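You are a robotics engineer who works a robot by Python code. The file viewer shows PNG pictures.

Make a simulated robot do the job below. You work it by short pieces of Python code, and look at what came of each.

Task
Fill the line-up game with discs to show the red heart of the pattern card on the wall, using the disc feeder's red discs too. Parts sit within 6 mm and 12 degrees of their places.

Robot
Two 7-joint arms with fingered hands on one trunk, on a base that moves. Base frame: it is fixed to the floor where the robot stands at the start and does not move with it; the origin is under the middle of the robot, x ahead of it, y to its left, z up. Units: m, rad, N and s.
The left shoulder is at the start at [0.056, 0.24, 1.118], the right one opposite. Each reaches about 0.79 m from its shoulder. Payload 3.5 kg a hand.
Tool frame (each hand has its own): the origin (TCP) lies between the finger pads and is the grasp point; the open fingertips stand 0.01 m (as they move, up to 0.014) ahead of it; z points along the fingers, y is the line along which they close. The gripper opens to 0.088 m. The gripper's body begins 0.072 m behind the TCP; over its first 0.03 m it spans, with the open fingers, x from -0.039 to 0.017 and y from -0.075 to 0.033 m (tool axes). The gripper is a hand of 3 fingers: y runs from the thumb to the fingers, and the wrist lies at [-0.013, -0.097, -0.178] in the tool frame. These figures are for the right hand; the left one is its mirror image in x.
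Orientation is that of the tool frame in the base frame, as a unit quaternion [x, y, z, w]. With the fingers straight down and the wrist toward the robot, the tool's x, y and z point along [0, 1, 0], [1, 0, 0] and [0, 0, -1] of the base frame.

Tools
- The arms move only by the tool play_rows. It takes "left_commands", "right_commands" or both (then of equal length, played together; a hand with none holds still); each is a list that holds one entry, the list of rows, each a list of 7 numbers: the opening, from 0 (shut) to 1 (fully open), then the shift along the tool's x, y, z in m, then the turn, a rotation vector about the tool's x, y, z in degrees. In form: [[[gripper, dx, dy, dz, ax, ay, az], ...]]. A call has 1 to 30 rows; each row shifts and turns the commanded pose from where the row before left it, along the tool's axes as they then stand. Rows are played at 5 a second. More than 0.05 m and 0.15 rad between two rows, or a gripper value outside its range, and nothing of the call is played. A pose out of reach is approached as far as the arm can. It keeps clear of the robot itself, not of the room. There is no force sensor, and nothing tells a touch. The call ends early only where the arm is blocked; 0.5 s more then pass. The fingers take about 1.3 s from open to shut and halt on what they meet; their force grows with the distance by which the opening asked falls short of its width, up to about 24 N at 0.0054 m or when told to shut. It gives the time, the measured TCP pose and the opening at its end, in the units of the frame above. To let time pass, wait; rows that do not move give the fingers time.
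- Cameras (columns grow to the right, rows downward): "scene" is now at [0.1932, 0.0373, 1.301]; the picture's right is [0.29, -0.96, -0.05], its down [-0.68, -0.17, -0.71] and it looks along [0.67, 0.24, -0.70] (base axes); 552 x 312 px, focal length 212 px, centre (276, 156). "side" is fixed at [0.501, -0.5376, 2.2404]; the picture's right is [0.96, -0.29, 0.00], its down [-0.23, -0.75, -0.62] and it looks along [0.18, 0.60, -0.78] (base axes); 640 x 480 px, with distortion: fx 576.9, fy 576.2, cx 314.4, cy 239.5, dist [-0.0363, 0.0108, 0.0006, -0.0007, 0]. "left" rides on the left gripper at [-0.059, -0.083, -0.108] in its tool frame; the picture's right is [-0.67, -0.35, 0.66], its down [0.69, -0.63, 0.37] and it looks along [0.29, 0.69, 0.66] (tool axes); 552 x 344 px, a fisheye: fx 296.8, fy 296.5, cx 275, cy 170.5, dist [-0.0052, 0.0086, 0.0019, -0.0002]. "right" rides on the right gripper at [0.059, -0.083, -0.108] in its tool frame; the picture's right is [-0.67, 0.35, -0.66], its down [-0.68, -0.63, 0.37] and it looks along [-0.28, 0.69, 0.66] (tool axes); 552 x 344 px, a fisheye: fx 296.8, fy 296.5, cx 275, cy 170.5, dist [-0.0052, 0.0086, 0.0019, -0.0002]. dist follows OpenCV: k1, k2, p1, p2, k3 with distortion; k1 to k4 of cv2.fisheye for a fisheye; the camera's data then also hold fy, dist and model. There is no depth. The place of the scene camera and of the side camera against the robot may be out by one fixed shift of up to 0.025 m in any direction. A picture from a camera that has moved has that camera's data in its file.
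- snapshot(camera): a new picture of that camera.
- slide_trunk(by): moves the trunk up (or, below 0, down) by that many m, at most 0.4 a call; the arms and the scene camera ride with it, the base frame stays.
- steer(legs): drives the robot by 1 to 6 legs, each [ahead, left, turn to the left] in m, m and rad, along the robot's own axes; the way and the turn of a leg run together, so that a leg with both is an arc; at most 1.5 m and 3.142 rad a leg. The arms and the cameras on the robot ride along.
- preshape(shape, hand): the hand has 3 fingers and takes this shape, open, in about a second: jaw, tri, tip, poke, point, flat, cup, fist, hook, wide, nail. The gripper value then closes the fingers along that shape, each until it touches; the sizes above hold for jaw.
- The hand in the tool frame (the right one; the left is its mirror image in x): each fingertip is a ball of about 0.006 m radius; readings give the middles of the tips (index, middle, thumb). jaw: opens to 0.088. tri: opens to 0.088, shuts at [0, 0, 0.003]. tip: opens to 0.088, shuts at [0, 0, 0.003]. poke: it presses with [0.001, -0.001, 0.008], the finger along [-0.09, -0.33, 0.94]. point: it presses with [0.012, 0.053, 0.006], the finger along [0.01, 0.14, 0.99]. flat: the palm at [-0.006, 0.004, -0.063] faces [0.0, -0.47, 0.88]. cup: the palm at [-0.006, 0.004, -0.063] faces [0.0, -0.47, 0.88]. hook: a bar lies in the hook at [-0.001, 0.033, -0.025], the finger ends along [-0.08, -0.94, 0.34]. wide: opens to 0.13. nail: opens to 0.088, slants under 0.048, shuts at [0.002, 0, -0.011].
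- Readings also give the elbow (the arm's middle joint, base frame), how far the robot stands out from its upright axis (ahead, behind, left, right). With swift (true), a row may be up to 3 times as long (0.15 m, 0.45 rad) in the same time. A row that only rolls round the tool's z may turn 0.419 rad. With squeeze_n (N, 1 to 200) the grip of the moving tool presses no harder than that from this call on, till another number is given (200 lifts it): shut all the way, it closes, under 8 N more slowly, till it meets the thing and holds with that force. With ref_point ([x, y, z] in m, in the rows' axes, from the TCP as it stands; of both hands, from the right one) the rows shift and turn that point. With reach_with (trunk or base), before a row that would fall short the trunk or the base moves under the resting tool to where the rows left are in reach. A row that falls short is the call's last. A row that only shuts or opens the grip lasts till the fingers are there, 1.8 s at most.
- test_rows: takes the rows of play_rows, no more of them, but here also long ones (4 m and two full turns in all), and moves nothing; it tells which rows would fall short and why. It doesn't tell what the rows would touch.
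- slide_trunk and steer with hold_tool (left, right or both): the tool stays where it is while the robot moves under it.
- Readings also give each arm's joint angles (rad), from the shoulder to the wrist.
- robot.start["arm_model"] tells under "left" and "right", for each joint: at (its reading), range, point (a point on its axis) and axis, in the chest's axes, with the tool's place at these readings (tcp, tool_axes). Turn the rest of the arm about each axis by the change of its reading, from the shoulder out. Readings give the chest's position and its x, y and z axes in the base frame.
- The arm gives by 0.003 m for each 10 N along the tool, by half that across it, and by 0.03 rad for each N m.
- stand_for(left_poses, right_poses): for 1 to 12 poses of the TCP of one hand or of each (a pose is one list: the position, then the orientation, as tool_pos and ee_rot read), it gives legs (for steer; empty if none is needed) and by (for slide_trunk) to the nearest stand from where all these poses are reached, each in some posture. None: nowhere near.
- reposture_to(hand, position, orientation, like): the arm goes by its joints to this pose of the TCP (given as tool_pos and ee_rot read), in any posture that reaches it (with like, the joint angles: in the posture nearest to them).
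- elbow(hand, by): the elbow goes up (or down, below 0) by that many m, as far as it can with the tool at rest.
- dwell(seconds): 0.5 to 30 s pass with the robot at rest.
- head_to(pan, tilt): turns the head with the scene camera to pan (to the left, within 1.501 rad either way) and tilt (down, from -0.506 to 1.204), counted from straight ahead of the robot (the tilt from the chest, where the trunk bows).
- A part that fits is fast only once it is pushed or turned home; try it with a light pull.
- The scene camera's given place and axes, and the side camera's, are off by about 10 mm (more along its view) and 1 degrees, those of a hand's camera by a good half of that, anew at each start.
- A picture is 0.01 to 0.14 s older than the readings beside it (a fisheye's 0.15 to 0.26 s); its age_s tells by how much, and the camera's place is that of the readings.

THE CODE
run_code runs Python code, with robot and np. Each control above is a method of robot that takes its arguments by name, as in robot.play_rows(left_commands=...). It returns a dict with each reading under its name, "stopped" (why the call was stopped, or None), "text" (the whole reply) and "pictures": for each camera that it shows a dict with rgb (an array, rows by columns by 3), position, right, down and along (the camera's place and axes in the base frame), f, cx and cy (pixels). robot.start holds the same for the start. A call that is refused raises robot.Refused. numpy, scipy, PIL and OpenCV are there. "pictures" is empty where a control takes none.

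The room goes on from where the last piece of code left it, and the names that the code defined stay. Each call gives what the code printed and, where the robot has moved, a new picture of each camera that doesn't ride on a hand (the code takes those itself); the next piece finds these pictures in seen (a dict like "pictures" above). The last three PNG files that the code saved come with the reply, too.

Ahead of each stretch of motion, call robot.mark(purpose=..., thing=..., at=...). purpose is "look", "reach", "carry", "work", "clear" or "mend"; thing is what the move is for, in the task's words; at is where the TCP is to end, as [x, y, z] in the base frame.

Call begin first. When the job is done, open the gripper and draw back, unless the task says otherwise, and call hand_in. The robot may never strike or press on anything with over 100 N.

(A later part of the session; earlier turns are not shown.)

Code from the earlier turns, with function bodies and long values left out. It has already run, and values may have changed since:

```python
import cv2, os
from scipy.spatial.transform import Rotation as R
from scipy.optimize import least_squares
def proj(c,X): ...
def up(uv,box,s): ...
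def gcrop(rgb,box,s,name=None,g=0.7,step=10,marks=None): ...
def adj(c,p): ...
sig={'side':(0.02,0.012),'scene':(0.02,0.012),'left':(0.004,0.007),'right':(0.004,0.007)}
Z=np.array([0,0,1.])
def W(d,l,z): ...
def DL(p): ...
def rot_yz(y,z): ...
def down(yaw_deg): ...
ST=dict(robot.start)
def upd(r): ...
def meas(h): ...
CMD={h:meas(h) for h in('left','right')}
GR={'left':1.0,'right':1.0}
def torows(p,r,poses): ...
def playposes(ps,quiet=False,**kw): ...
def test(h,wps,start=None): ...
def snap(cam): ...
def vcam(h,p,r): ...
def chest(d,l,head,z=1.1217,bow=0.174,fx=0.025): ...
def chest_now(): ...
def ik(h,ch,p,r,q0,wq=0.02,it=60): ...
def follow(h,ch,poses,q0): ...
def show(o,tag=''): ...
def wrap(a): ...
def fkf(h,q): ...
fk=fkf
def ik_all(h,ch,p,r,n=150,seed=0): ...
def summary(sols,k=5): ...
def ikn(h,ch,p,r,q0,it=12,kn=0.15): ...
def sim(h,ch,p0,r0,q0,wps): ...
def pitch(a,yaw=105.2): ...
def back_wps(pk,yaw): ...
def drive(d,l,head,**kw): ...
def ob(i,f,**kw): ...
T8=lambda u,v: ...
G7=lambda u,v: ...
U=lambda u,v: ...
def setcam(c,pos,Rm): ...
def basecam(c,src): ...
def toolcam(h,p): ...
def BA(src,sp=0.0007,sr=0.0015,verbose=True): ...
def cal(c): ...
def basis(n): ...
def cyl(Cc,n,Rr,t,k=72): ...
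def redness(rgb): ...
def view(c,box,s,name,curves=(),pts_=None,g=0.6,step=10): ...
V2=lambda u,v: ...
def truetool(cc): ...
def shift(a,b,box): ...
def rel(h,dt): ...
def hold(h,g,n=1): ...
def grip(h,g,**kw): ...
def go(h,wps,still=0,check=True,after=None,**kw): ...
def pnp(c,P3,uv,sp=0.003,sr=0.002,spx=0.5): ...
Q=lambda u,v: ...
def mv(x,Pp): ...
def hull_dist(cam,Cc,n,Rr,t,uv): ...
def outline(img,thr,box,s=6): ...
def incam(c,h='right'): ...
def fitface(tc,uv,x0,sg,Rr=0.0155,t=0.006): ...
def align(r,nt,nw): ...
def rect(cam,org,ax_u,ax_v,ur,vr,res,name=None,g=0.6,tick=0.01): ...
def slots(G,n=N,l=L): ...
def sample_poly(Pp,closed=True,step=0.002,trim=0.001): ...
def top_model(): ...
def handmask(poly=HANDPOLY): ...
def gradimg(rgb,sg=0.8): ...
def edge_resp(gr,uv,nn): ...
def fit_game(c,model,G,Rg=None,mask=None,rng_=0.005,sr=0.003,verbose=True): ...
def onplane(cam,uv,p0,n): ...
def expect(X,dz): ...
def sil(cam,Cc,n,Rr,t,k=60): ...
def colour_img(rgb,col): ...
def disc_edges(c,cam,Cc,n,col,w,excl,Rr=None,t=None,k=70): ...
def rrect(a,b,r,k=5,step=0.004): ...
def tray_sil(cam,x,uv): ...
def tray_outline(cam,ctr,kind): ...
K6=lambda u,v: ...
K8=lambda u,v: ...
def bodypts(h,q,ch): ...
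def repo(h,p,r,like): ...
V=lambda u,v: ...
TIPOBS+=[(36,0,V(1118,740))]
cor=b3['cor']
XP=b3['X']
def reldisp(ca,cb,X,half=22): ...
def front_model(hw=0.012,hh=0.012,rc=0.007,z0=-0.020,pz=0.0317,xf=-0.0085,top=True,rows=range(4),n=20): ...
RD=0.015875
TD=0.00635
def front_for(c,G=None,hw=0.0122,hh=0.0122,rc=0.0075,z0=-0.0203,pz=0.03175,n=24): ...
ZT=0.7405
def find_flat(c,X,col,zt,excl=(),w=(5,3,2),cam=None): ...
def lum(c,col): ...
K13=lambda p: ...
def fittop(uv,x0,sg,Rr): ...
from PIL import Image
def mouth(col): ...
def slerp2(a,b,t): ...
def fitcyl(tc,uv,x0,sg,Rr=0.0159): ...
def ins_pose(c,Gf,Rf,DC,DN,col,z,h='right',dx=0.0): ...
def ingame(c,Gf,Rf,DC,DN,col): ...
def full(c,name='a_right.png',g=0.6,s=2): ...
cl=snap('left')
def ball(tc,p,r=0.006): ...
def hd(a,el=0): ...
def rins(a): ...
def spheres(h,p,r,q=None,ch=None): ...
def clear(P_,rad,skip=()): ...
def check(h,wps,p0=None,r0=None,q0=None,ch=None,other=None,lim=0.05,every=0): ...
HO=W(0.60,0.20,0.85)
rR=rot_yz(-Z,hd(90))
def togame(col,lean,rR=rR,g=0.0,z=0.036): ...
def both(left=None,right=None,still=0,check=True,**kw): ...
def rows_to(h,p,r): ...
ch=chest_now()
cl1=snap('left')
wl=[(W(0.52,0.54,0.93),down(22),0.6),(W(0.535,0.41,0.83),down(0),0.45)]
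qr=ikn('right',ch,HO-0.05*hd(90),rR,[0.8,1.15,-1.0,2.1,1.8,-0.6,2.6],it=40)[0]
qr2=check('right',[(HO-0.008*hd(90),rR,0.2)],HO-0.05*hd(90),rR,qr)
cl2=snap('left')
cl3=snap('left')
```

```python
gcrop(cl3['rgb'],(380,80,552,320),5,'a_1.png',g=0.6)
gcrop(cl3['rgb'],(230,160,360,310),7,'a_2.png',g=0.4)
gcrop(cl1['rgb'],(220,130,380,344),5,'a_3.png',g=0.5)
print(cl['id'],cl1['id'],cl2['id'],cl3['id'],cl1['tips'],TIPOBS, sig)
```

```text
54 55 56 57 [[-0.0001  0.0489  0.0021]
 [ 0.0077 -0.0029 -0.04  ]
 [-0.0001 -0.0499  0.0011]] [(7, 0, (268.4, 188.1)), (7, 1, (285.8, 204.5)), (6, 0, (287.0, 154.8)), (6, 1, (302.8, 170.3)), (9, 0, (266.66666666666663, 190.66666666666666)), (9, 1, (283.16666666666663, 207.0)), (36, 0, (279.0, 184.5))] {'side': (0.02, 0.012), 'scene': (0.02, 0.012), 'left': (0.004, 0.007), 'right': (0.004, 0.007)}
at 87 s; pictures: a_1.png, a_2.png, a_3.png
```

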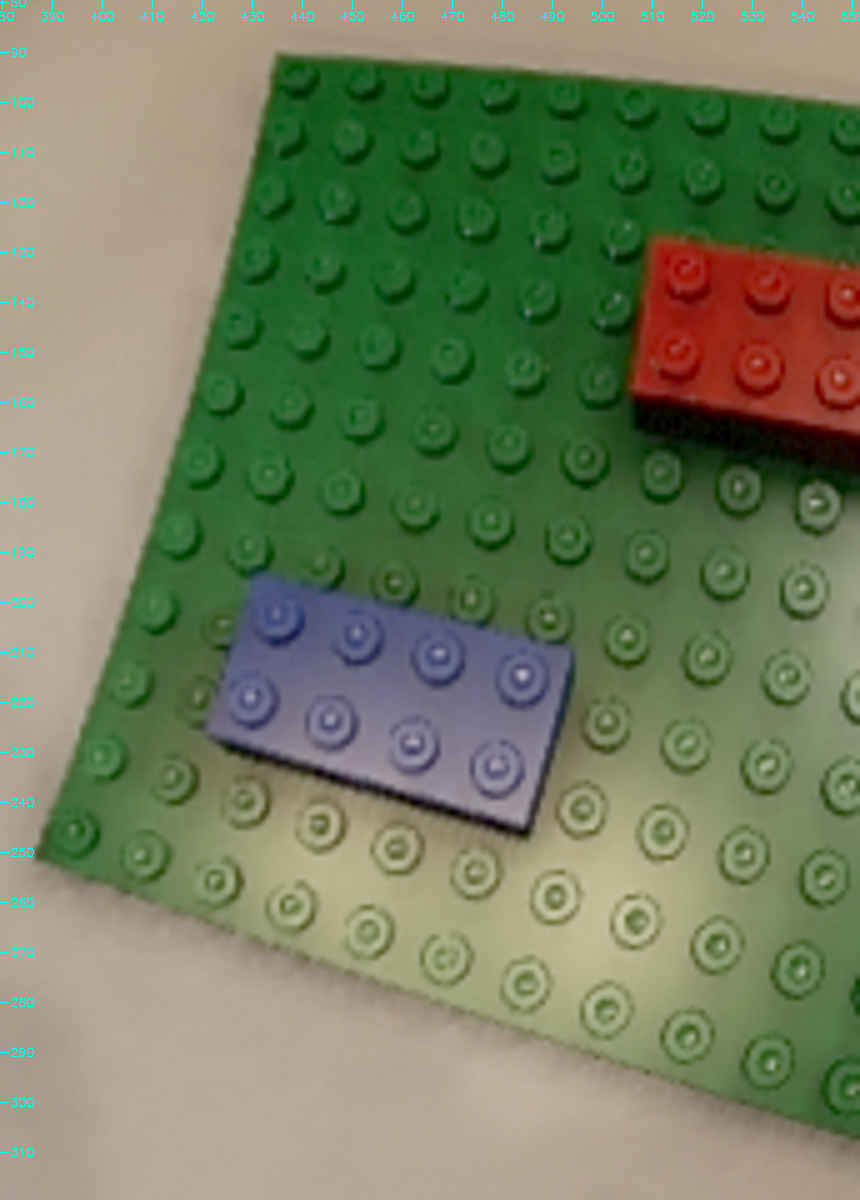

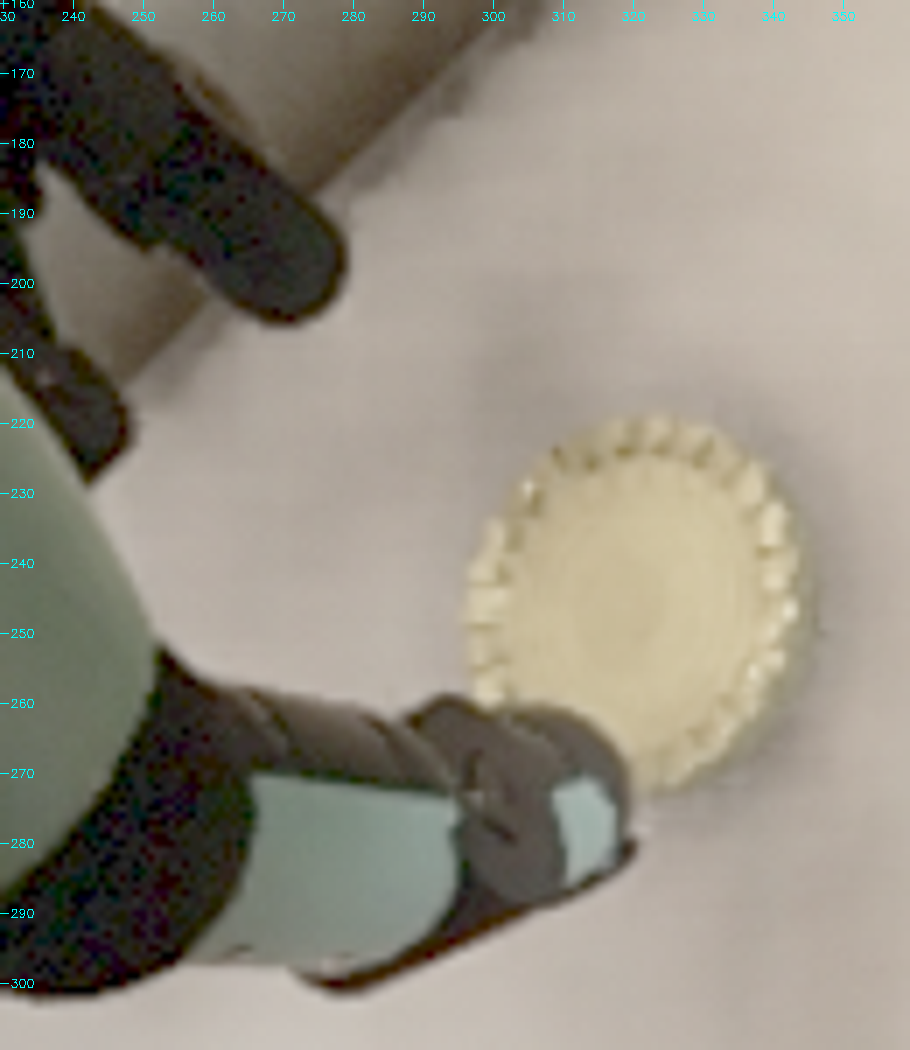

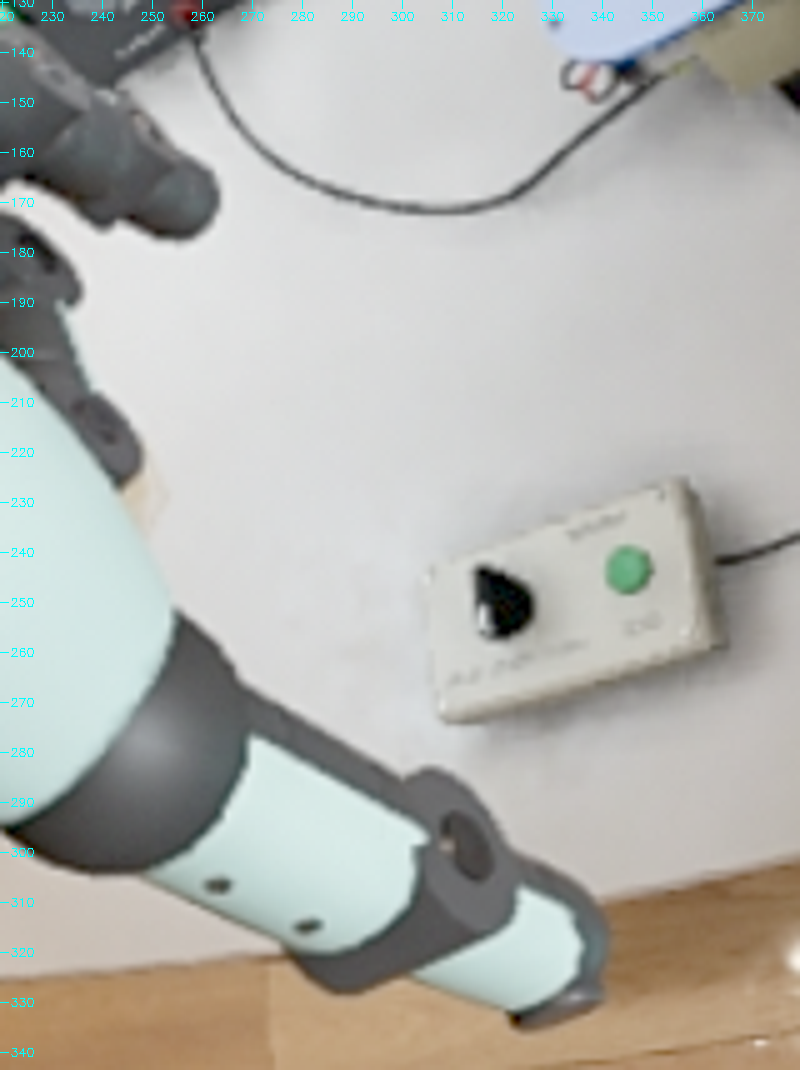

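```python
u2=lambda p:np.array(p)/2-0.25
studs={(0,0):(298,76),(2,0):(429,86),(4,0):(566,99),(6,0):(708,113),(7,0):(780,122),(0,3):(258,261),(3,3):(467,291),(0,6):(201,464),(2,6):(343,490),(5,6):(567,539),(8,6):(804,590),(5,5):(585,461),(7,5):(738,488),(8,5):(817,505),(0,9):(130,684),(6,9):(583,809),(8,9):(744,854),(0,11):(77,833),(2,11):(218,881),(4,11):(367,932),(6,11):(525,985),(8,11):(687,1036),(9,11):(769,1062),(3,10):(321,825),(7,10):(636,921),(9,10):(799,968),(6,8):(606,725),(8,7):(787,678)}
sij=np.array(list(studs)); suv=np.array([up(p,(380,80),5) for p in studs.values()]).reshape(-1,2)
LO=[(cl,{'greenbtn':u2((750,409)),'red1':u2((1035,275))}),(cl1,{'greenbtn':(345.1,243.1),'red1':u2((936,387)),'ct1':u2((1037,313)),'ct2':u2((1080,303)),'ct3':u2((1048,358)),'ct5':u2((1058,405))}),
 (cl2,{k:u2(v) for k,v in dict(ct1=(603,457),ct2=(676,417),ct4=(706,499),ct6=(736,591),ct5=(650,623),rt1=(1012,194),rt2=(958,268),rt3=(896,345),rt5=(1039,330),rt6=(971,414),cream1=(970,24),red1=(478,619)).items()}),
 (cl3,{'cream1':up((640,603),(230,160),7),'cnt_btn':u2((485,5)),'green_a':up((38,857),(380,80),5),'green_b':up((276,54),(380,80),5)})]
LT=[(cl,0,(249.2,182.3)),(cl,2,(290.8,279.0)),(cl1,0,(255.1,169.1)),(cl1,2,(325.7,318.5)),(cl3,0,(269.8,196.6)),(cl3,2,(305.5,273.9))]
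nm=sorted({k for _,o in LO for k in o}); Xp=np.array([XP[k] for k in nm])
def resL(x,det=False):
    r=[x[:3]/0.005,x[3:6]/0.008]; X=Xp+x[34:].reshape(-1,3); r.append(x[34:]/0.0012); out=[]
    for n,(c,o) in enumerate(LO):
        e=x[10+6*n:16+6*n]; k=adj(adj(basecam(c,'tcp'),x[:6]),e); r+= [e[:3]/0.0015,e[3:]/0.002]
        d=np.array([proj(k,X[nm.index(a)])[0]-np.ravel(uv) for a,uv in o.items()]); r.append(d.ravel()/0.6); out.append(d.round(1).tolist())
    a=x[8]; ex=np.array([np.cos(a),np.sin(a),0]); ey=np.array([np.sin(a),-np.cos(a),0]); SP=np.r_[x[6:8],x[9]]+0.008*(sij[:,:1]*ex+sij[:,1:]*ey)
    d=proj(k,SP)-suv; r.append(d.ravel()/0.4); out.append(d.std())
    r.append([(x[9]-ZT-0.003)/0.001])
    d=np.array([proj(toolcam('left',x[:6]),c['tips'][t])[0]-uv for c,t,uv in LT]); r.append(d.ravel()/1.3); out.append(d.round(1).tolist())
    return out if det else np.concatenate(r)
g0=XP['green_b']; dv=XP['green_c']-XP['green_b']
s=least_squares(resL,np.r_[cor['left'],g0[:2],np.arctan2(dv[1],dv[0]),ZT+0.003,np.zeros(24+3*len(nm))],x_scale=0.001,loss='soft_l1')
print(s.cost,(s.x[:6]*1000).round(1),(cor['left']*1000).round(1),s.x[9]-ZT); print((s.x[10:34]*1000).reshape(-1,6).round(1))
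for o in resL(s.x,True): print(o)
Cv=np.linalg.inv(s.jac.T@s.jac); print(np.sqrt(np.diag(Cv)[:6])*1000)
```

```text
23.194960566258796 [-0.9 -1.8  0.1  1.2 -2.7 -6.9] [-1.9 -4.7  1.2 -5.5  1.9 -4. ] 0.0029365636717973986
[[-0.7 -0.8 -0.   0.5 -0.3 -0.1]
 [-1.1 -0.7 -0.1 -0.3 -0.8 -1.3]
 [-0.9 -2.  -1.3  1.3  0.3  1.1]
 [ 0.1 -0.6  0.4 -0.3 -0.1  0. ]]
[[-0.3, -0.1], [0.1, -0.0]]
[[-0.1, 0.5], [-0.5, 1.1], [0.4, -0.4], [-0.1, 0.0], [-0.1, -0.2], [0.2, -0.8]]
[[-0.2, 0.1], [0.1, -0.0], [-0.1, 0.0], [0.0, 0.1], [-0.2, 0.4], [0.0, -0.1], [-0.0, -0.1], [-0.1, -0.1], [0.0, -0.1], [0.0, 0.0], [0.5, 0.1], [0.1, -2.5]]
[[-0.2, -0.1], [-0.0, 0.3], [0.1, -0.0], [0.2, 0.0]]
0.21131356585611913
[[0.7, 1.4], [-0.6, -0.5], [-0.0, 0.7], [0.1, -0.2], [0.8, 0.6], [0.2, -0.1]]
[0.5363 0.7089 0.9418 3.5061 3.1889 2.4722]
at 87 s; pictures: none, as the robot has not moved
```

```python
cor['left']=s.x[:6].copy()
for k,dx in zip(nm,s.x[34:].reshape(-1,3)): XP[k]=XP[k]+dx
e3=s.x[28:34]; k3=adj(cal(cl3),e3); tp3,tr3=truetool(k3)
uv=np.array([up(p,(230,160),7) for p in [(660,412),(600,425),(550,455),(505,505),(478,555),(465,610),(470,680),(715,430),(765,470),(795,525),(812,590),(808,660),(770,725),(715,770),(660,792)]]).reshape(-1,2)
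def fitflat(cam,uv,X0,sz=1e-4,Rr=0.0159):
    so=least_squares(lambda x:np.r_[hull_dist(cam,x,Z,Rr,TD,uv)/0.4,(x[2]-X0[2])/sz],X0,x_scale=0.001,loss='soft_l1'); return so.x,(so.fun[:-1]*0.4).round(1)
Xd,e=fitflat(k3,uv,np.r_[XP['cream1'][:2],ZT+TD/2]); print(DL(Xd),e); Xd2,e=fitflat(k3,uv,np.r_[XP['cream1'][:2],ZT+TD/2],0.01); print(DL(Xd2),e)
print('true tool',DL(tp3),'cmd',DL(CMD['left'][0]))
rP=down(15)*R.from_rotvec([np.radians(-2),0,0]); mid=np.array([-0.0002,-0.0001,0.0035])
print('tips z',[ (rP.apply(t))[2] for t in cl3['tips']])
off=CMD['left'][0]-tp3
pT=np.r_[Xd[:2],ZT+0.006]-rP.apply(mid)+off      # balls just on the table
robot.mark(purpose='reach',thing='cream disc',at=[float(a) for a in pT])
playposes({'left':[(pT+0.012*Z,rP,0.44),(pT+0.003*Z,rP,0.43),(pT-0.001*Z,rP,0.43),(pT-0.004*Z,rP,0.43),(pT-0.004*Z,rP,0.43)]})
cl4=snap('left'); tl=incam(cl4,'left'); print(cl4['tips'])
view(tl,(230,160,360,310),7,'a_2.png',curves=[ball(tl,cl4['tips'][0],0.0055),ball(tl,cl4['tips'][2],0.0065)]+list(cyl(np.array([0,0,0.0035+0.006-TD/2]),Z,RD,TD)),g=0.4)
```

```text
[0.612  0.1947 0.7436] [ 0.1 -1.2 -1.7 -1.9 -1.7 -1.5 -1.3  0.3 -0.9 -1.7 -1.  -0.1 -0.6 -1.1 -0.9]
[0.6152 0.197  0.7373] [ 1.1  0.1 -0.4 -0.5 -0.2  0.   0.3  1.2 -0.1 -1.1 -0.5  0.5  0.1 -0.3  0.1]
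true tool [0.6146 0.1947 0.7765] cmd [0.612 0.194 0.778]
tips z [np.float64(-0.002828748592078381), np.float64(0.03987442454032658), np.float64(-0.004101947611055882)]
left n 5 t 88.7 dlz [0.6109 0.1963 0.751 ] err mm [1.6 2.1 3.5] deg [0.44 0.04 0.05] open 0.0375 j [ 0.48  0.25 -0.99  1.6   0.31 -1.54  1.62]
[[-0.0007  0.0249  0.0037]
 [ 0.0077 -0.0029 -0.04  ]
 [-0.0003 -0.0249  0.0028]]
at 89 s; pictures: scene, side, a_2.png
```

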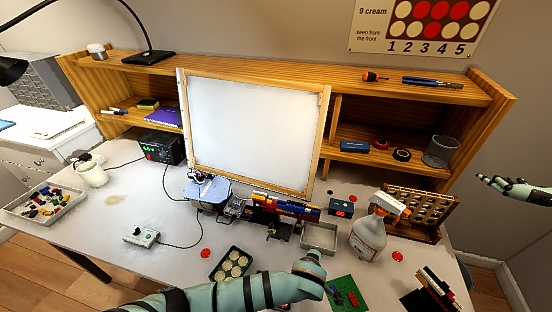

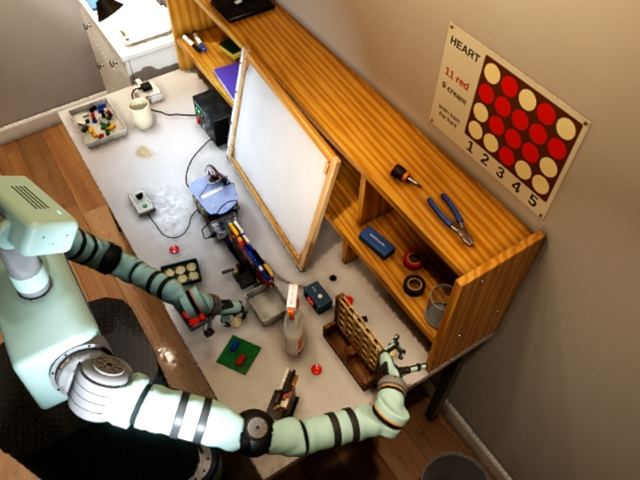

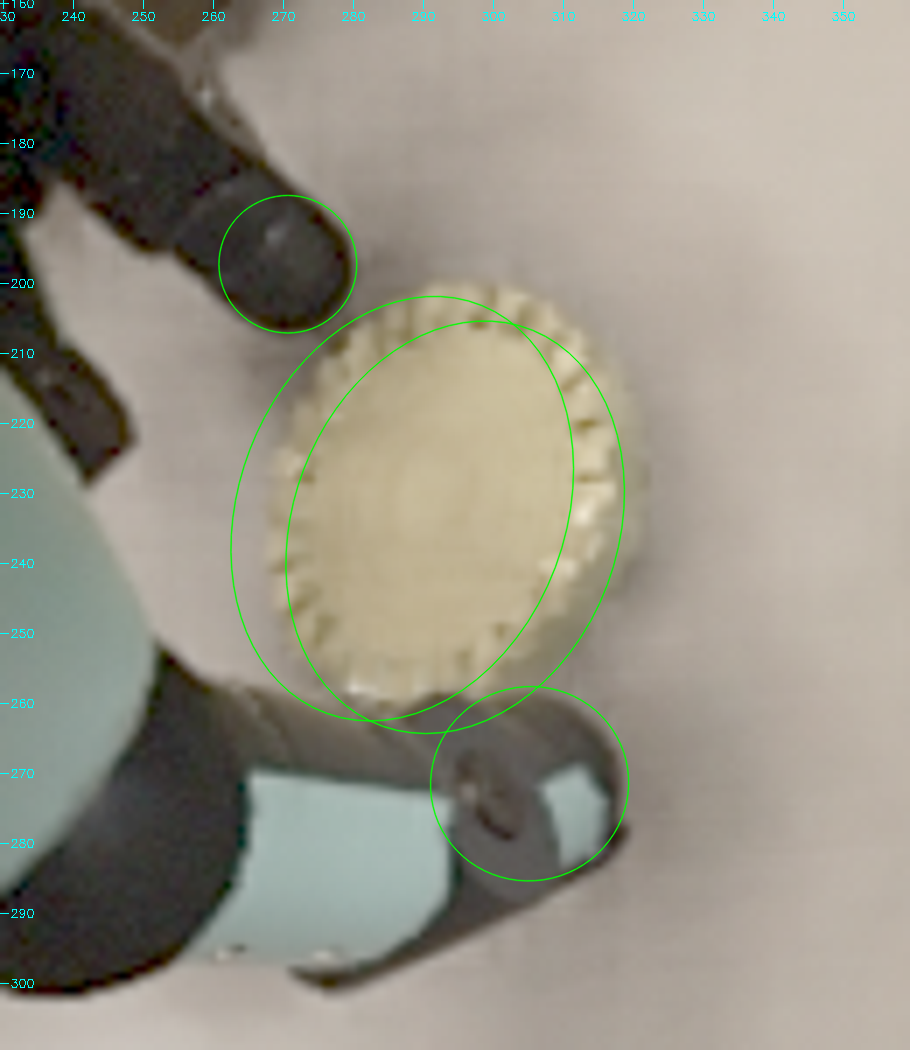

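```python
a=s.x[8]; ex=np.array([np.cos(a),np.sin(a),0]); ey=np.array([np.sin(a),-np.cos(a),0]); PL0=np.r_[s.x[6:8],s.x[9]]; PLX,PLY=ex,ey
def match_plane(kref,c,org,ax_u,ax_v,cells,half=0.012,res=0.0004,k0=None):
    """points of a plane seen in the reference camera -> pixels in picture c"""
    k=k0 or cal(c); X=[];U=[]
    g=lambda im:cv2.cvtColor(im,cv2.COLOR_RGB2GRAY).astype(np.float32)
    for (u,v) in cells:
        Xc=org+u*ax_u+v*ax_v; uv=proj(k,Xc)[0]
        if not(20<uv[0]<532 and 20<uv[1]<324): continue
        ia=g(rect(kref,Xc,ax_u,ax_v,(-half,half),(-half,half),res,tick=0)); ib=g(rect(k,Xc,ax_u,ax_v,(-half,half),(-half,half),res,tick=0))
        hp=lambda im:im-cv2.GaussianBlur(im,(0,0),8)
        Wm=np.eye(2,3,dtype=np.float32)
        try: cc_,Wm=cv2.findTransformECC(hp(ia),hp(ib),Wm,cv2.MOTION_TRANSLATION)
        except Exception: continue
        if cc_>0.6: X.append(Xc); U.append(proj(k,Xc+res*(Wm[0,2]*ax_u+Wm[1,2]*ax_v))[0])
    return np.array(X),np.array(U)
cells=[(0.008*i,0.008*j) for i in(1,3,5,7) for j in(1,3,5,10.3)]
X_,U_=match_plane(k3,cl4,PL0,PLX,PLY,cells,half=0.008)
k4,e=pnp(cl4,X_,U_,spx=0.2); print(len(X_),e.std()); tp4,tr4=truetool(k4); print('true tool',DL(tp4),'read',DL(cl4['tp']),'tips above table',[round((tp4+tr4.apply(t))[2]*1000-ZT*1000,1) for t in cl4['tips']])
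uv4=np.array([up(p,(230,160),7) for p in [(490,280),(430,290),(370,315),(320,360),(283,425),(268,500),(268,580),(285,645),(320,690),(550,300),(600,345),(635,410),(650,480),(640,560),(605,625),(545,680)]]).reshape(-1,2)
so=least_squares(lambda x:np.r_[hull_dist(k3,x[:3],Z,x[3],TD,uv),hull_dist(k4,x[:3],Z,x[3],TD,uv4),(x[2]-ZT-TD/2)/0.001*0.4],np.r_[Xd,0.0159],x_scale=0.001); print(DL(so.x[:3]),so.x[3],so.fun.round(1))
print('disc in tool',(tr4.inv().apply(so.x[:3]-tp4)*1000).round(1))
view(k4,(230,160,360,310),7,'a_2.png',curves=list(cyl(so.x[:3],Z,so.x[3],TD)),g=0.8)
```

```text
15 0.16532795690182994
true tool [0.6113 0.1969 0.7508] read [0.6109 0.1963 0.751 ] tips above table [np.float64(7.3), np.float64(50.2), np.float64(6.8)]
[0.6117 0.1947 0.7434] 0.01560796094895367 [ 0.9 -0.3 -0.8 -1.1 -0.9 -0.7 -0.6  1.  -0.4 -1.4 -0.9 -0.1 -0.6 -1.1 -0.8  0.8 -0.3  0.2  0.6  0.3 -0.5 -0.2  1.1  2.1  1.4 -0.2 -0.7  0.2  0.9  0.7  0.
 -0.1]
disc in tool [-2.2  0.2  7.4]
at 89 s; pictures: a_2.png
```

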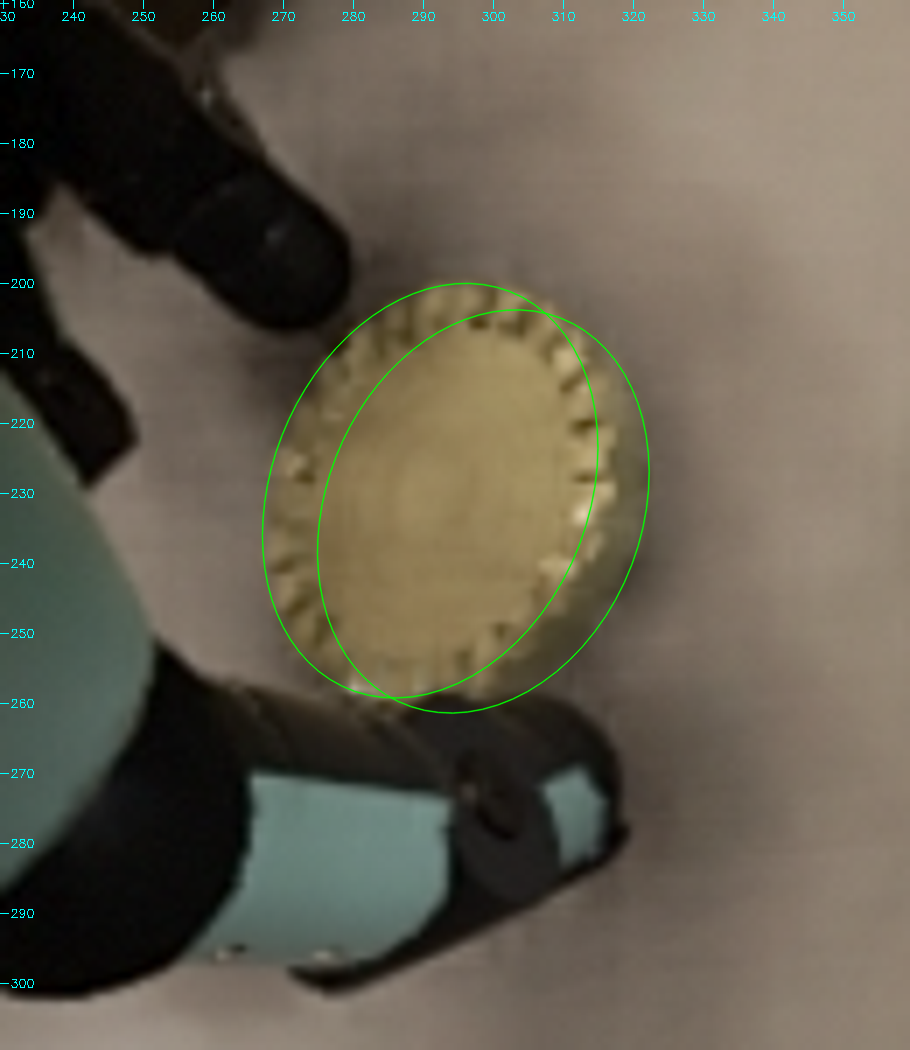

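```python
p0,r0=CMD['left']; th=np.array([-0.0003,-0.0249,0.0028]); rP=down(15)*R.from_rotvec([np.radians(0.3),0,0])
p1=p0+r0.apply(th)-rP.apply(th)+rP.apply([-0.0022,0,0])-0.0005*Z
playposes({'left':[(p1,rP,0.43),(p1,rP,0.0)]},squeeze_n=9)
def lookL(name='a_2.png',ref=None):
    c=snap('left'); X_,U_=match_plane(k3,c,PL0,PLX,PLY,cells,half=0.008); k,e=pnp(c,X_,U_,spx=0.2); tp,tr=truetool(k)
    print(len(X_),e.std().round(2),'true tool',DL(tp),'read',DL(c['tp']),'tips above table',[round((tp+tr.apply(t))[2]*1000-ZT*1000,1) for t in c['tips']],c['tips'].tolist(),ST['left_opening'])
    view(k,(230,160,360,310),7,name,curves=list(cyl(so.x[:3],Z,so.x[3],TD)),g=0.6); return c,k
cl5,k5=lookL()
```

```text
left n 2 t 89.7 dlz [0.6113 0.1934 0.7509] err mm [1.8 1.4 4.9] deg [-0.8   0.1   0.05] open 0.027 j [ 0.49  0.24 -0.97  1.58  0.34 -1.55  1.61]
15 0.11 true tool [0.6125 0.1946 0.7506] read [0.6113 0.1934 0.7509] tips above table [np.float64(6.6), np.float64(50.1), np.float64(7.0)] [[0.0005, 0.0228, 0.0037], [0.0077, -0.0029, -0.04], [0.001, -0.0218, 0.0029]] 0.027
at 90 s; pictures: scene, side, a_2.png
```

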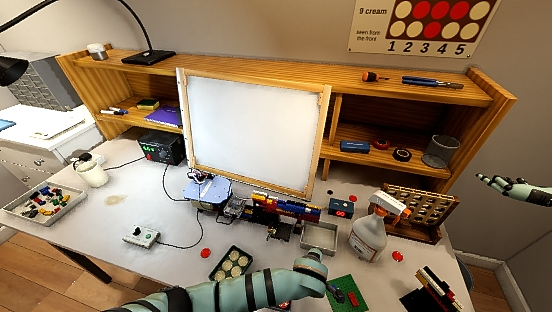

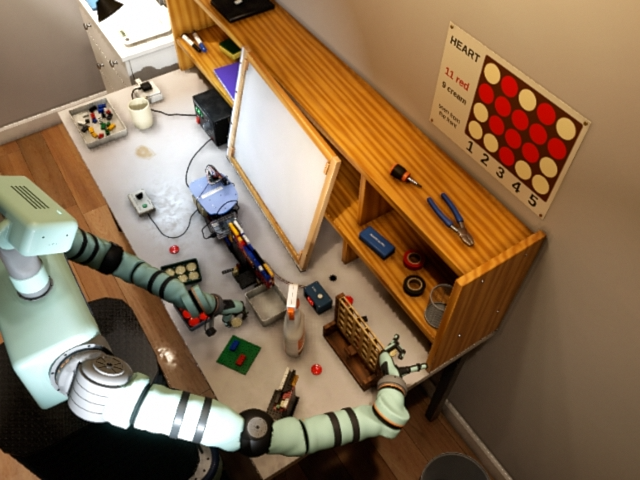

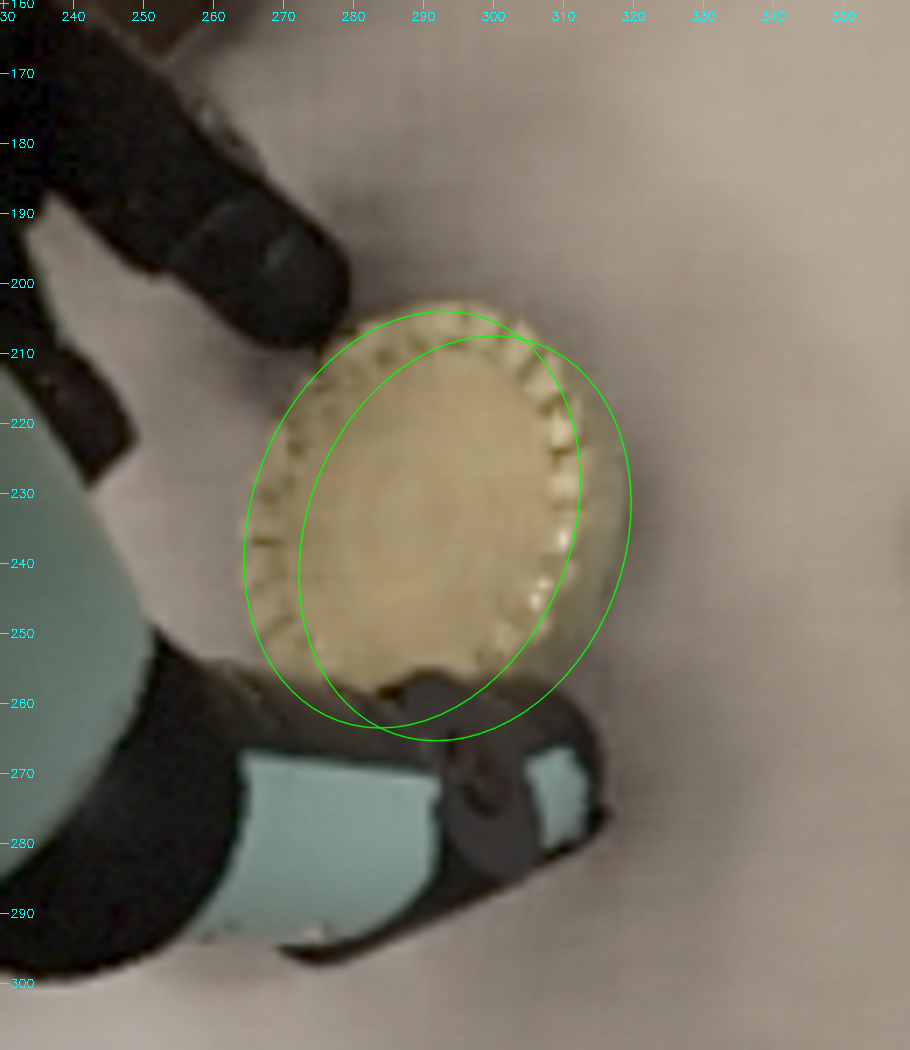

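```python
p0,r0=CMD['left']
robot.mark(purpose='carry',thing='cream disc',at=[float(a) for a in p0+0.02*Z])
playposes({'left':[(p0+0.005*Z,r0,0.0),(p0+0.011*Z,r0,0.0),(p0+0.019*Z,r0,0.0)]},squeeze_n=2)
cl6=snap('left'); print(cl6['tips'].tolist(),ST['left_opening'],ST['clock'])
ims=[gcrop(c['rgb'],(245,180,335,300),6,None,g=0.5) for c in(cl5,cl6)]
Image.fromarray(np.hstack(ims)).save('a_2.png')
```

```text
left n 3 t 90.9 dlz [0.6133 0.1945 0.7629] err mm [ 3.8  2.5 -2.1] deg [-0.23  0.09  0.14] open 0.0264 j [ 0.48  0.23 -0.95  1.63  0.37 -1.61  1.59]
[[0.0001, 0.0201, 0.003], [0.0073, -0.0042, -0.0416], [-0.0002, -0.0205, 0.0035]] 0.0264 90.9
at 91 s; pictures: scene, side, a_2.png
```

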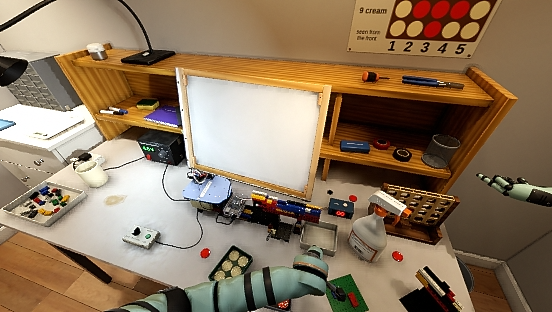

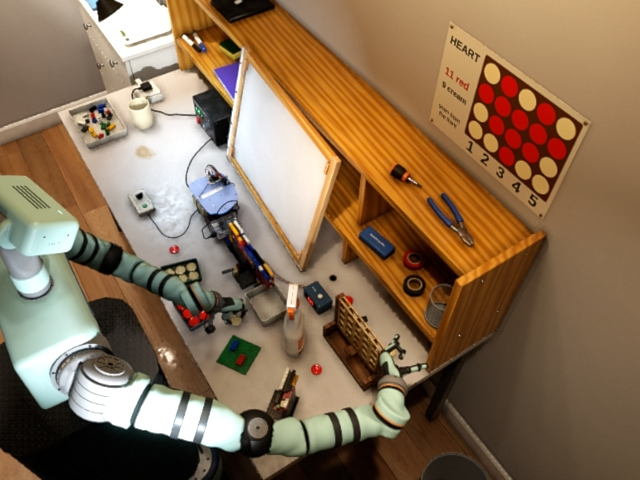

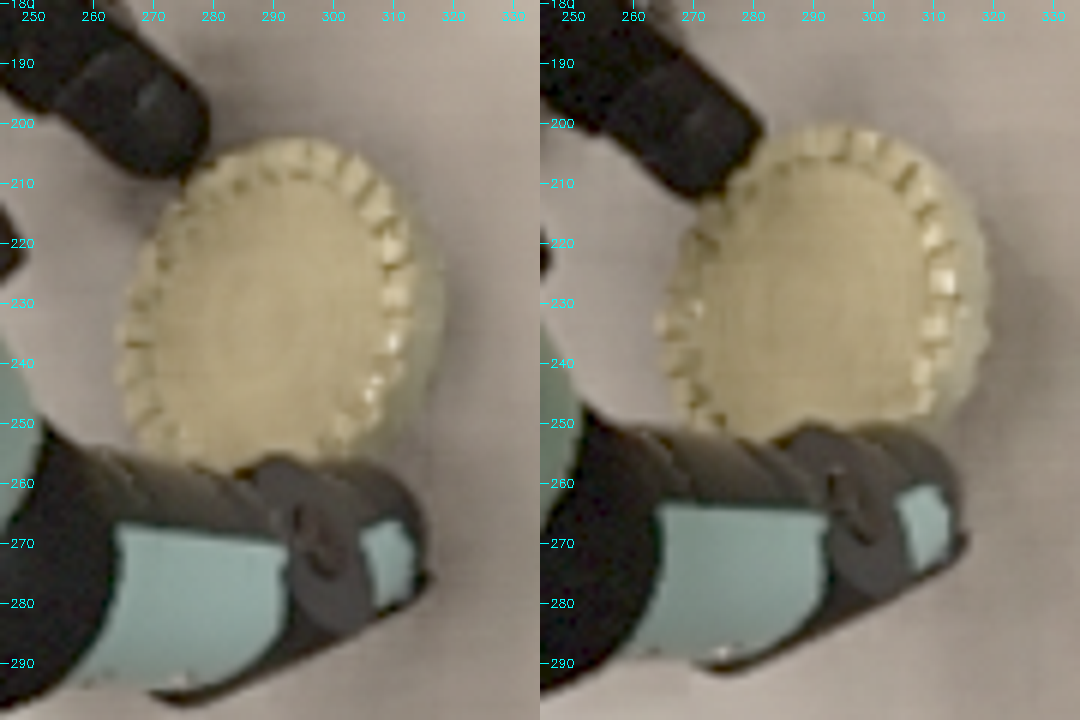

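```python
cl7=snap('left'); print(cl7['tips'].tolist(),ST['left_opening'],ST['clock'])
tc=incam(cl7,'left')
uv=np.array([up((p[0]-540,p[1]),(245,180),6) for p in [(850,126),(800,131),(765,150),(720,195),(683,240),(663,290),(656,330),(662,380),(685,420),(900,143),(945,180),(975,235),(988,290),(987,345),(965,395)]]).reshape(-1,2)
x,n,e=fitcyl(tc,uv,np.r_[0,0,0.007,0,0],np.array([.003,.001,.01,.3,.3]),Rr=0.0155); print((x[:3]*1000).round(1),np.degrees(np.arctan(x[3:])).round(1),e.round(1))
ims=[view(tc,(245,180,335,300),6,None,g=0.5),view(tc,(245,180,335,300),6,None,curves=list(cyl(x[:3],n,0.0155,TD))+[ball(tc,cl7['tips'][0],0.0055),ball(tc,cl7['tips'][2],0.0065)],g=0.5)]
Image.fromarray(np.hstack(ims)).save('a_2.png')
cs=snap('scene'); gcrop(cs['rgb'],(280,230,380,312),9,'a_scene.png',step=20)
```

```text
[[0.0001, 0.0201, 0.003], [0.0073, -0.0042, -0.0416], [-0.0002, -0.0205, 0.0035]] 0.0264 90.9
[-0.9  1.1  7.5] [ 3.9 -1.7] [ 0.3  0.4 -0.1 -1.  -0.1  0.1  0.3  0.  -1.   0.4 -0.6 -1.6 -0.9  0.4  0.3]
at 91 s; pictures: a_2.png, a_scene.png
```

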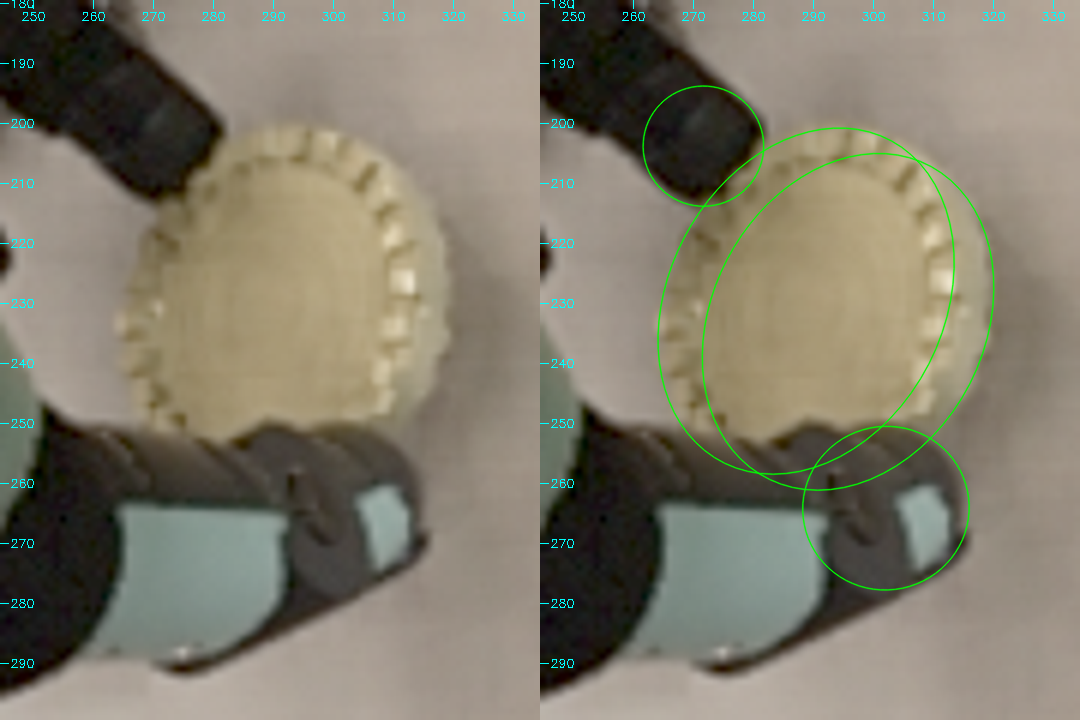

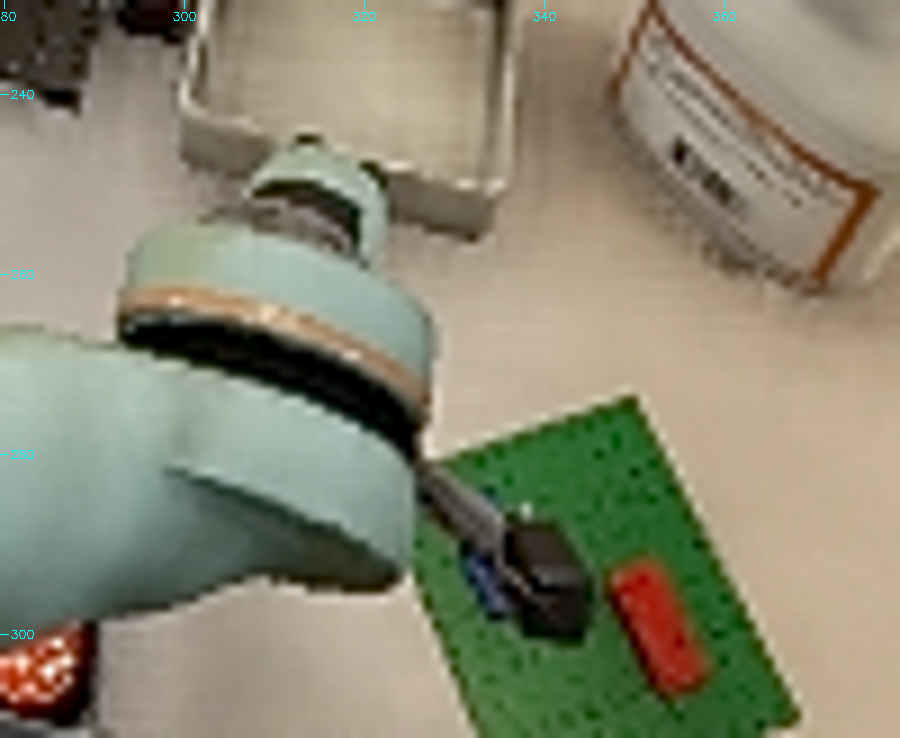

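```python
ch=chest_now()
def hopose(head,roll,pit=0):
    Rr=R.from_rotvec(np.radians(pit)*hd(head-90)*-1)*R.from_rotvec(-np.radians(roll)*hd(head))
    return Rr*down(head-90),Rr*rot_yz(-Z,hd(head))
for HOd in ((0.60,0.19,0.85),(0.585,0.20,0.85)):
  for head,roll,pit in((105,0,0),(105,15,0),(105,15,15),(95,15,0),(95,20,10)):
    rG,rR=hopose(head,roll,pit); HO=W(*HOd); zR=rR.apply([0,0,1])
    print(HOd,head,roll,pit,'zR',DL(zR).round(2),'yR',DL(rR.apply([0,1,0])).round(2))
    ql=ikn('left',ch,HO,rG,ST['left_joint angles'],it=30)[0]; oth=spheres('left',HO,rG,ql,ch)
    q=np.array([0.8,1.0,-1.05,1.8,1.8,-0.6,2.4])
    for _ in range(3): q=ikn('right',ch,HO-0.05*zR,rR,q,it=20)[0]
    print('   ',ql.round(2)); check('right',[(HO-0.012*zR,rR,0.2)],HO-0.05*zR,rR,q,other=(oth[0][2:],oth[1][2:]))
```

```text
(0.6, 0.19, 0.85) 105 0 0 zR [0. 1. 0.] yR [ 0.  0. -1.]
    [ 0.46  0.17 -0.81  1.88  0.52 -1.97  1.58]
right rows 1 ikerr 0.0000 end q [ 0.76  0.74 -1.18  1.62  1.93 -0.69  2.26] min|j6| 0.69 {'bottle': (-8, 12, 0), 'tower': (39, 11, 0), 'other': (11, [1, 3], 0)}
(0.6, 0.19, 0.85) 105 15 0 zR [0. 1. 0.] yR [ 0.26 -0.   -0.97]
    [ 0.43  0.26 -0.98  1.93  0.17 -1.78  1.67]
right rows 1 ikerr 0.0000 end q [ 0.69  0.75 -1.16  1.7   1.61 -0.52  2.22] min|j6| 0.52 {'bottle': (18, 12, 0), 'tower': (33, 11, 0), 'other': (11, [1, 3], 0)}
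(0.6, 0.19, 0.85) 105 15 15 zR [ 0.    0.97 -0.26] yR [ 0.26 -0.25 -0.93]
    [ 0.37  0.36 -0.94  1.99  0.14 -1.5   1.73]
right rows 1 ikerr 0.0000 end q [ 0.79  0.75 -1.17  1.81  1.3  -0.84  2.75] min|j6| 0.84 {'bottle': (18, 12, 0), 'other': (11, [1, 3], 0)}
(0.6, 0.19, 0.85) 95 15 0 zR [0.18 0.98 0.  ] yR [ 0.25 -0.05 -0.97]
    [ 0.47  0.37 -1.01  1.98  0.23 -1.61  1.54]
right rows 1 ikerr 0.0000 end q [ 0.48  0.68 -0.96  1.8   1.16 -0.63  2.62] min|j6| 0.63 {'bottle': (41, 12, 0), 'tower': (40, 11, 0), 'other': (11, [1, 3], 0)}
(0.6, 0.19, 0.85) 95 20 10 zR [ 0.17  0.97 -0.17] yR [ 0.31 -0.22 -0.93]
    [ 0.42  0.45 -1.01  2.    0.08 -1.37  1.64]
right rows 1 ikerr 0.0000 end q [ 0.45  0.61 -0.88  1.88  1.01 -0.95  2.79] min|j6| 0.95 {'bottle': (46, 12, 0), 'other': (11, [1, 3], 0)}
(0.585, 0.2, 0.85) 105 0 0 zR [0. 1. 0.] yR [ 0.  0. -1.]
    [ 0.41  0.2  -0.82  1.95  0.52 -1.99  1.59]
right rows 1 ikerr 0.0000 end q [ 0.76  0.74 -1.22  1.68  1.85 -0.64  2.33] min|j6| 0.64 {'bottle': (7, 12, 0), 'tower': (44, 11, 0), 'other': (11, [1, 3], 0)}
(0.585, 0.2, 0.85) 105 15 0 zR [0. 1. 0.] yR [ 0.26 -0.   -0.97]
    [ 0.38  0.29 -0.99  1.99  0.16 -1.8   1.67]
right rows 1 ikerr 0.0000 end q [ 0.68  0.75 -1.18  1.75  1.49 -0.51  2.33] min|j6| 0.51 {'bottle': (33, 12, 0), 'tower': (39, 11, 0), 'other': (11, [1, 3], 0)}
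(0.585, 0.2, 0.85) 105 15 15 zR [ 0.    0.97 -0.26] yR [ 0.26 -0.25 -0.93]
    [ 0.32  0.39 -0.94  2.05  0.13 -1.51  1.74]
right rows 1 ikerr 0.0000 end q [ 0.74  0.72 -1.14  1.85  1.24 -0.9   2.81] min|j6| 0.90 {'bottle': (34, 12, 0), 'other': (11, [1, 3], 0)}
(0.585, 0.2, 0.85) 95 15 0 zR [0.18 0.98 0.  ] yR [ 0.25 -0.05 -0.97]
    [ 0.43  0.4  -1.02  2.04  0.22 -1.63  1.55]
right rows 1 ikerr 0.0000 end q [ 0.42  0.63 -0.92  1.84  1.1  -0.7   2.65] min|j6| 0.70 {'tower': (50, 11, 0), 'other': (11, [1, 3], 0)}
(0.585, 0.2, 0.85) 95 20 10 zR [ 0.17  0.97 -0.17] yR [ 0.31 -0.22 -0.93]
    [ 0.38  0.48 -1.02  2.06  0.06 -1.38  1.64]
right rows 1 ikerr 0.0000 end q [ 0.38  0.55 -0.83  1.91  0.96 -1.02  2.79] min|j6| 1.02 {'other': (11, [1, 3], 0)}
at 91 s; pictures: none, as the robot has not moved
```

```python
HO=W(0.585,0.19,0.86); rG,rR=hopose(102,15,5); zR=rR.apply([0,0,1])
def togame(col,lean,g=0.0,z=0.036):
    rI=rins(lean); m=mouth(col); l=DL(m)[1]
    return [(HO-0.05*zR,rR,g),(W(0.585,0.04,0.925),slerp2(rR,rI,0.3),g),(W(0.665,min(-0.075,l*0.6-0.03),0.98),slerp2(rR,rI,0.65),g),(W(0.80,min(-0.055,l),0.978),slerp2(rR,rI,0.95),g),(m+z*Z,rI,g)]
q=np.array([0.7,0.75,-1.15,1.8,1.4,-0.6,2.4])
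for _ in range(3): q=ikn('right',ch,HO-0.012*zR,rR,q,it=20)[0]
qH=q; print(qH.round(2))
for col in(5,1): check('right',togame(col,15),HO-0.012*zR,rR,qH,every=3)
def jcheck(h,q0,q1):
    best={}
    for t in np.linspace(0,1,21):
        q=q0+(q1-q0)*t; tt,Rm,pp,ax=fk(h,q); p=ch[0]+ch[1].apply(tt); r=R.from_matrix(ch[1].as_matrix()@Rm); o=clear(*spheres(h,p,r,q,ch))
        if round(t*20)%4==0: print('   ',DL(p).round(2),end='')
        for k,v in o.items():
            if k not in best or v[0]<best[k][0]: best[k]=(v[0],v[1],t)
    print('\n',{k:(round(v[0]*1000),int(v[1]),round(v[2],2)) for k,v in best.items() if v[0]<0.1})
q0=np.array(ST['right_joint angles'])
for p,t in((W(0.66,-0.12,1.03),0.6),(W(0.60,-0.05,1.0),0.4)):
    r=slerp2(rR,rins(15),t); q1=np.array([0.75,1.3,-0.9,1.8,1.8,-1.0,1.6])
    for _ in range(3): q1=ikn('right',ch,p,r,q1,it=20)[0]
    print(q1.round(2)); jcheck('right',q0,q1)
```

```text
[ 0.57  0.73 -1.01  1.85  1.28 -0.75  2.61]
    0 [0.582 0.137 0.865] [ 0.54  0.85 -0.98  1.9   1.4  -0.73  2.48]
    3 [0.584 0.062 0.912] [ 0.61  1.11 -0.92  2.06  1.51 -0.89  2.28]
    6 [ 0.608 -0.041  0.957] [ 0.66  1.39 -0.83  2.05  1.75 -0.95  1.81]
    9 [ 0.673 -0.129  0.98 ] [ 0.72  1.41 -0.76  1.79  1.85 -1.05  1.3 ]
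    12 [ 0.777 -0.156  0.979] [ 0.89  1.15 -0.75  1.4   1.68 -1.11  0.88]
right rows 15 ikerr 0.0000 end q [ 1.04  0.88 -0.74  0.94  1.61 -1.05  0.49] min|j6| 0.73 {'bottle': (41, 12, 0), 'tower': (36, 8, 2), 'game': (26, 0, 14)}
    0 [0.582 0.137 0.865] [ 0.54  0.85 -0.98  1.9   1.4  -0.73  2.48]
    3 [0.584 0.059 0.912] [ 0.61  1.12 -0.92  2.06  1.52 -0.88  2.27]
    6 [ 0.611 -0.03   0.96 ] [ 0.69  1.36 -0.85  2.05  1.71 -0.97  1.85]
    9 [ 0.684 -0.074  0.98 ] [ 0.83  1.3  -0.83  1.84  1.69 -1.1   1.5 ]
    12 [ 0.793 -0.057  0.978] [ 1.02  1.   -0.87  1.48  1.46 -1.13  1.15]
right rows 15 ikerr 0.0000 end q [ 1.14  0.74 -0.91  1.13  1.35 -1.06  0.97] min|j6| 0.73 {'bottle': (30, 7, 14), 'tower': (34, 8, 2), 'game': (26, 0, 14)}
[ 0.81  1.5  -0.77  1.84  2.04 -1.12  1.42]
    [ 0.87 -0.25  1.02]    [ 0.9  -0.27  1.08]    [ 0.89 -0.28  1.1 ]    [ 0.86 -0.25  1.09]    [ 0.78 -0.19  1.05]    [ 0.66 -0.12  1.03]
 {'game': (88, 2, np.float64(0.0)), 'side': (85, 0, np.float64(0.25))}
[ 0.71  1.51 -0.82  2.09  1.96 -0.94  1.8 ]
    [ 0.87 -0.25  1.02]    [ 0.89 -0.24  1.07]    [ 0.87 -0.23  1.09]    [ 0.83 -0.18  1.06]    [ 0.74 -0.12  1.03]    [ 0.6  -0.05  1.  ]
 {'bottle': (60, 0, np.float64(0.95)), 'game': (88, 2, np.float64(0.0)), 'side': (95, 0, np.float64(0.25))}
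at 91 s; pictures: none, as the robot has not moved
```

```python
DCL=np.array([-0.0005,0.0005,0.0072]); DCR=np.array([0.0003,-0.001,0.0105])
pLH=HO-rG.apply(DCL); pRH=HO-rR.apply(DCR)
robot.mark(purpose='reach',thing='cream disc in the left hand',at=[float(a) for a in pRH])
repo('right',W(0.66,-0.12,1.03),slerp2(rR,rins(15),0.6),[0.81,1.5,-0.77,1.84,2.04,-1.12,1.42])
wl=[(CMD['left'][0]+0.03*Z,CMD['left'][1],0.0,0.015),(pLH,rG,0.0,0.02)]
wr=[(W(0.59,0.0,0.95),slerp2(rR,rins(15),0.3),0.5),(pRH-0.075*zR,rR,0.28),(pRH-0.04*zR,rR,0.28,0.03)]
check('right',wr,every=3)
both(left=wl,right=wr,still=2)
cr1=snap('right'); cl8=snap('left'); full(cr1,'a_right.png'); full(cl8,'a_left.png'); print(cr1['tips'],cl8['tips'],ST['left_opening'])
```

```text
repo None t 93.9 err [ 1.3 -0.7 -0.8] [-0.02  0.12 -0.15] [ 0.79  1.51 -0.76  1.85  2.04 -1.12  1.41]
    0 [ 0.636 -0.089  1.011] [ 0.76  1.5  -0.79  1.95  1.98 -1.05  1.58]
    3 [0.59  0.002 0.948] [ 0.66  1.34 -0.91  2.09  1.74 -0.85  2.03]
    6 [0.581 0.083 0.875] [ 0.56  1.03 -1.    1.95  1.55 -0.68  2.29]
right rows 9 ikerr 0.0000 end q [ 0.56  0.85 -1.01  1.89  1.39 -0.69  2.5 ] min|j6| 0.65 {'bottle': (41, 12, 8), 'tower': (16, 4, 5)}
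left n 11 t 96.4 dlz [0.5844 0.1939 0.8652] err mm [ 1.7  2.6 -1.6] deg [ 0.07 -0.11  0.01] open 0.0263 j [ 0.4   0.32 -0.98  2.05  0.21 -1.74  1.67]
right n 11 t 96.4 dlz [0.5825 0.141  0.8623] err mm [ 0.3  1.3 -1.1] deg [ 0.06 -0.03  0.07] open 0.0235 j [ 0.57  0.86 -1.03  1.89  1.4  -0.67  2.49]
[[ 0.0006  0.0177  0.0037]
 [-0.0063 -0.0028 -0.0386]
 [-0.0002 -0.0192  0.0034]] [[ 0.0001  0.0201  0.003 ]
 [ 0.0073 -0.0042 -0.0416]
 [-0.0002 -0.0205  0.0035]] 0.0263
at 96 s; pictures: scene, side, a_right.png, a_left.png
```

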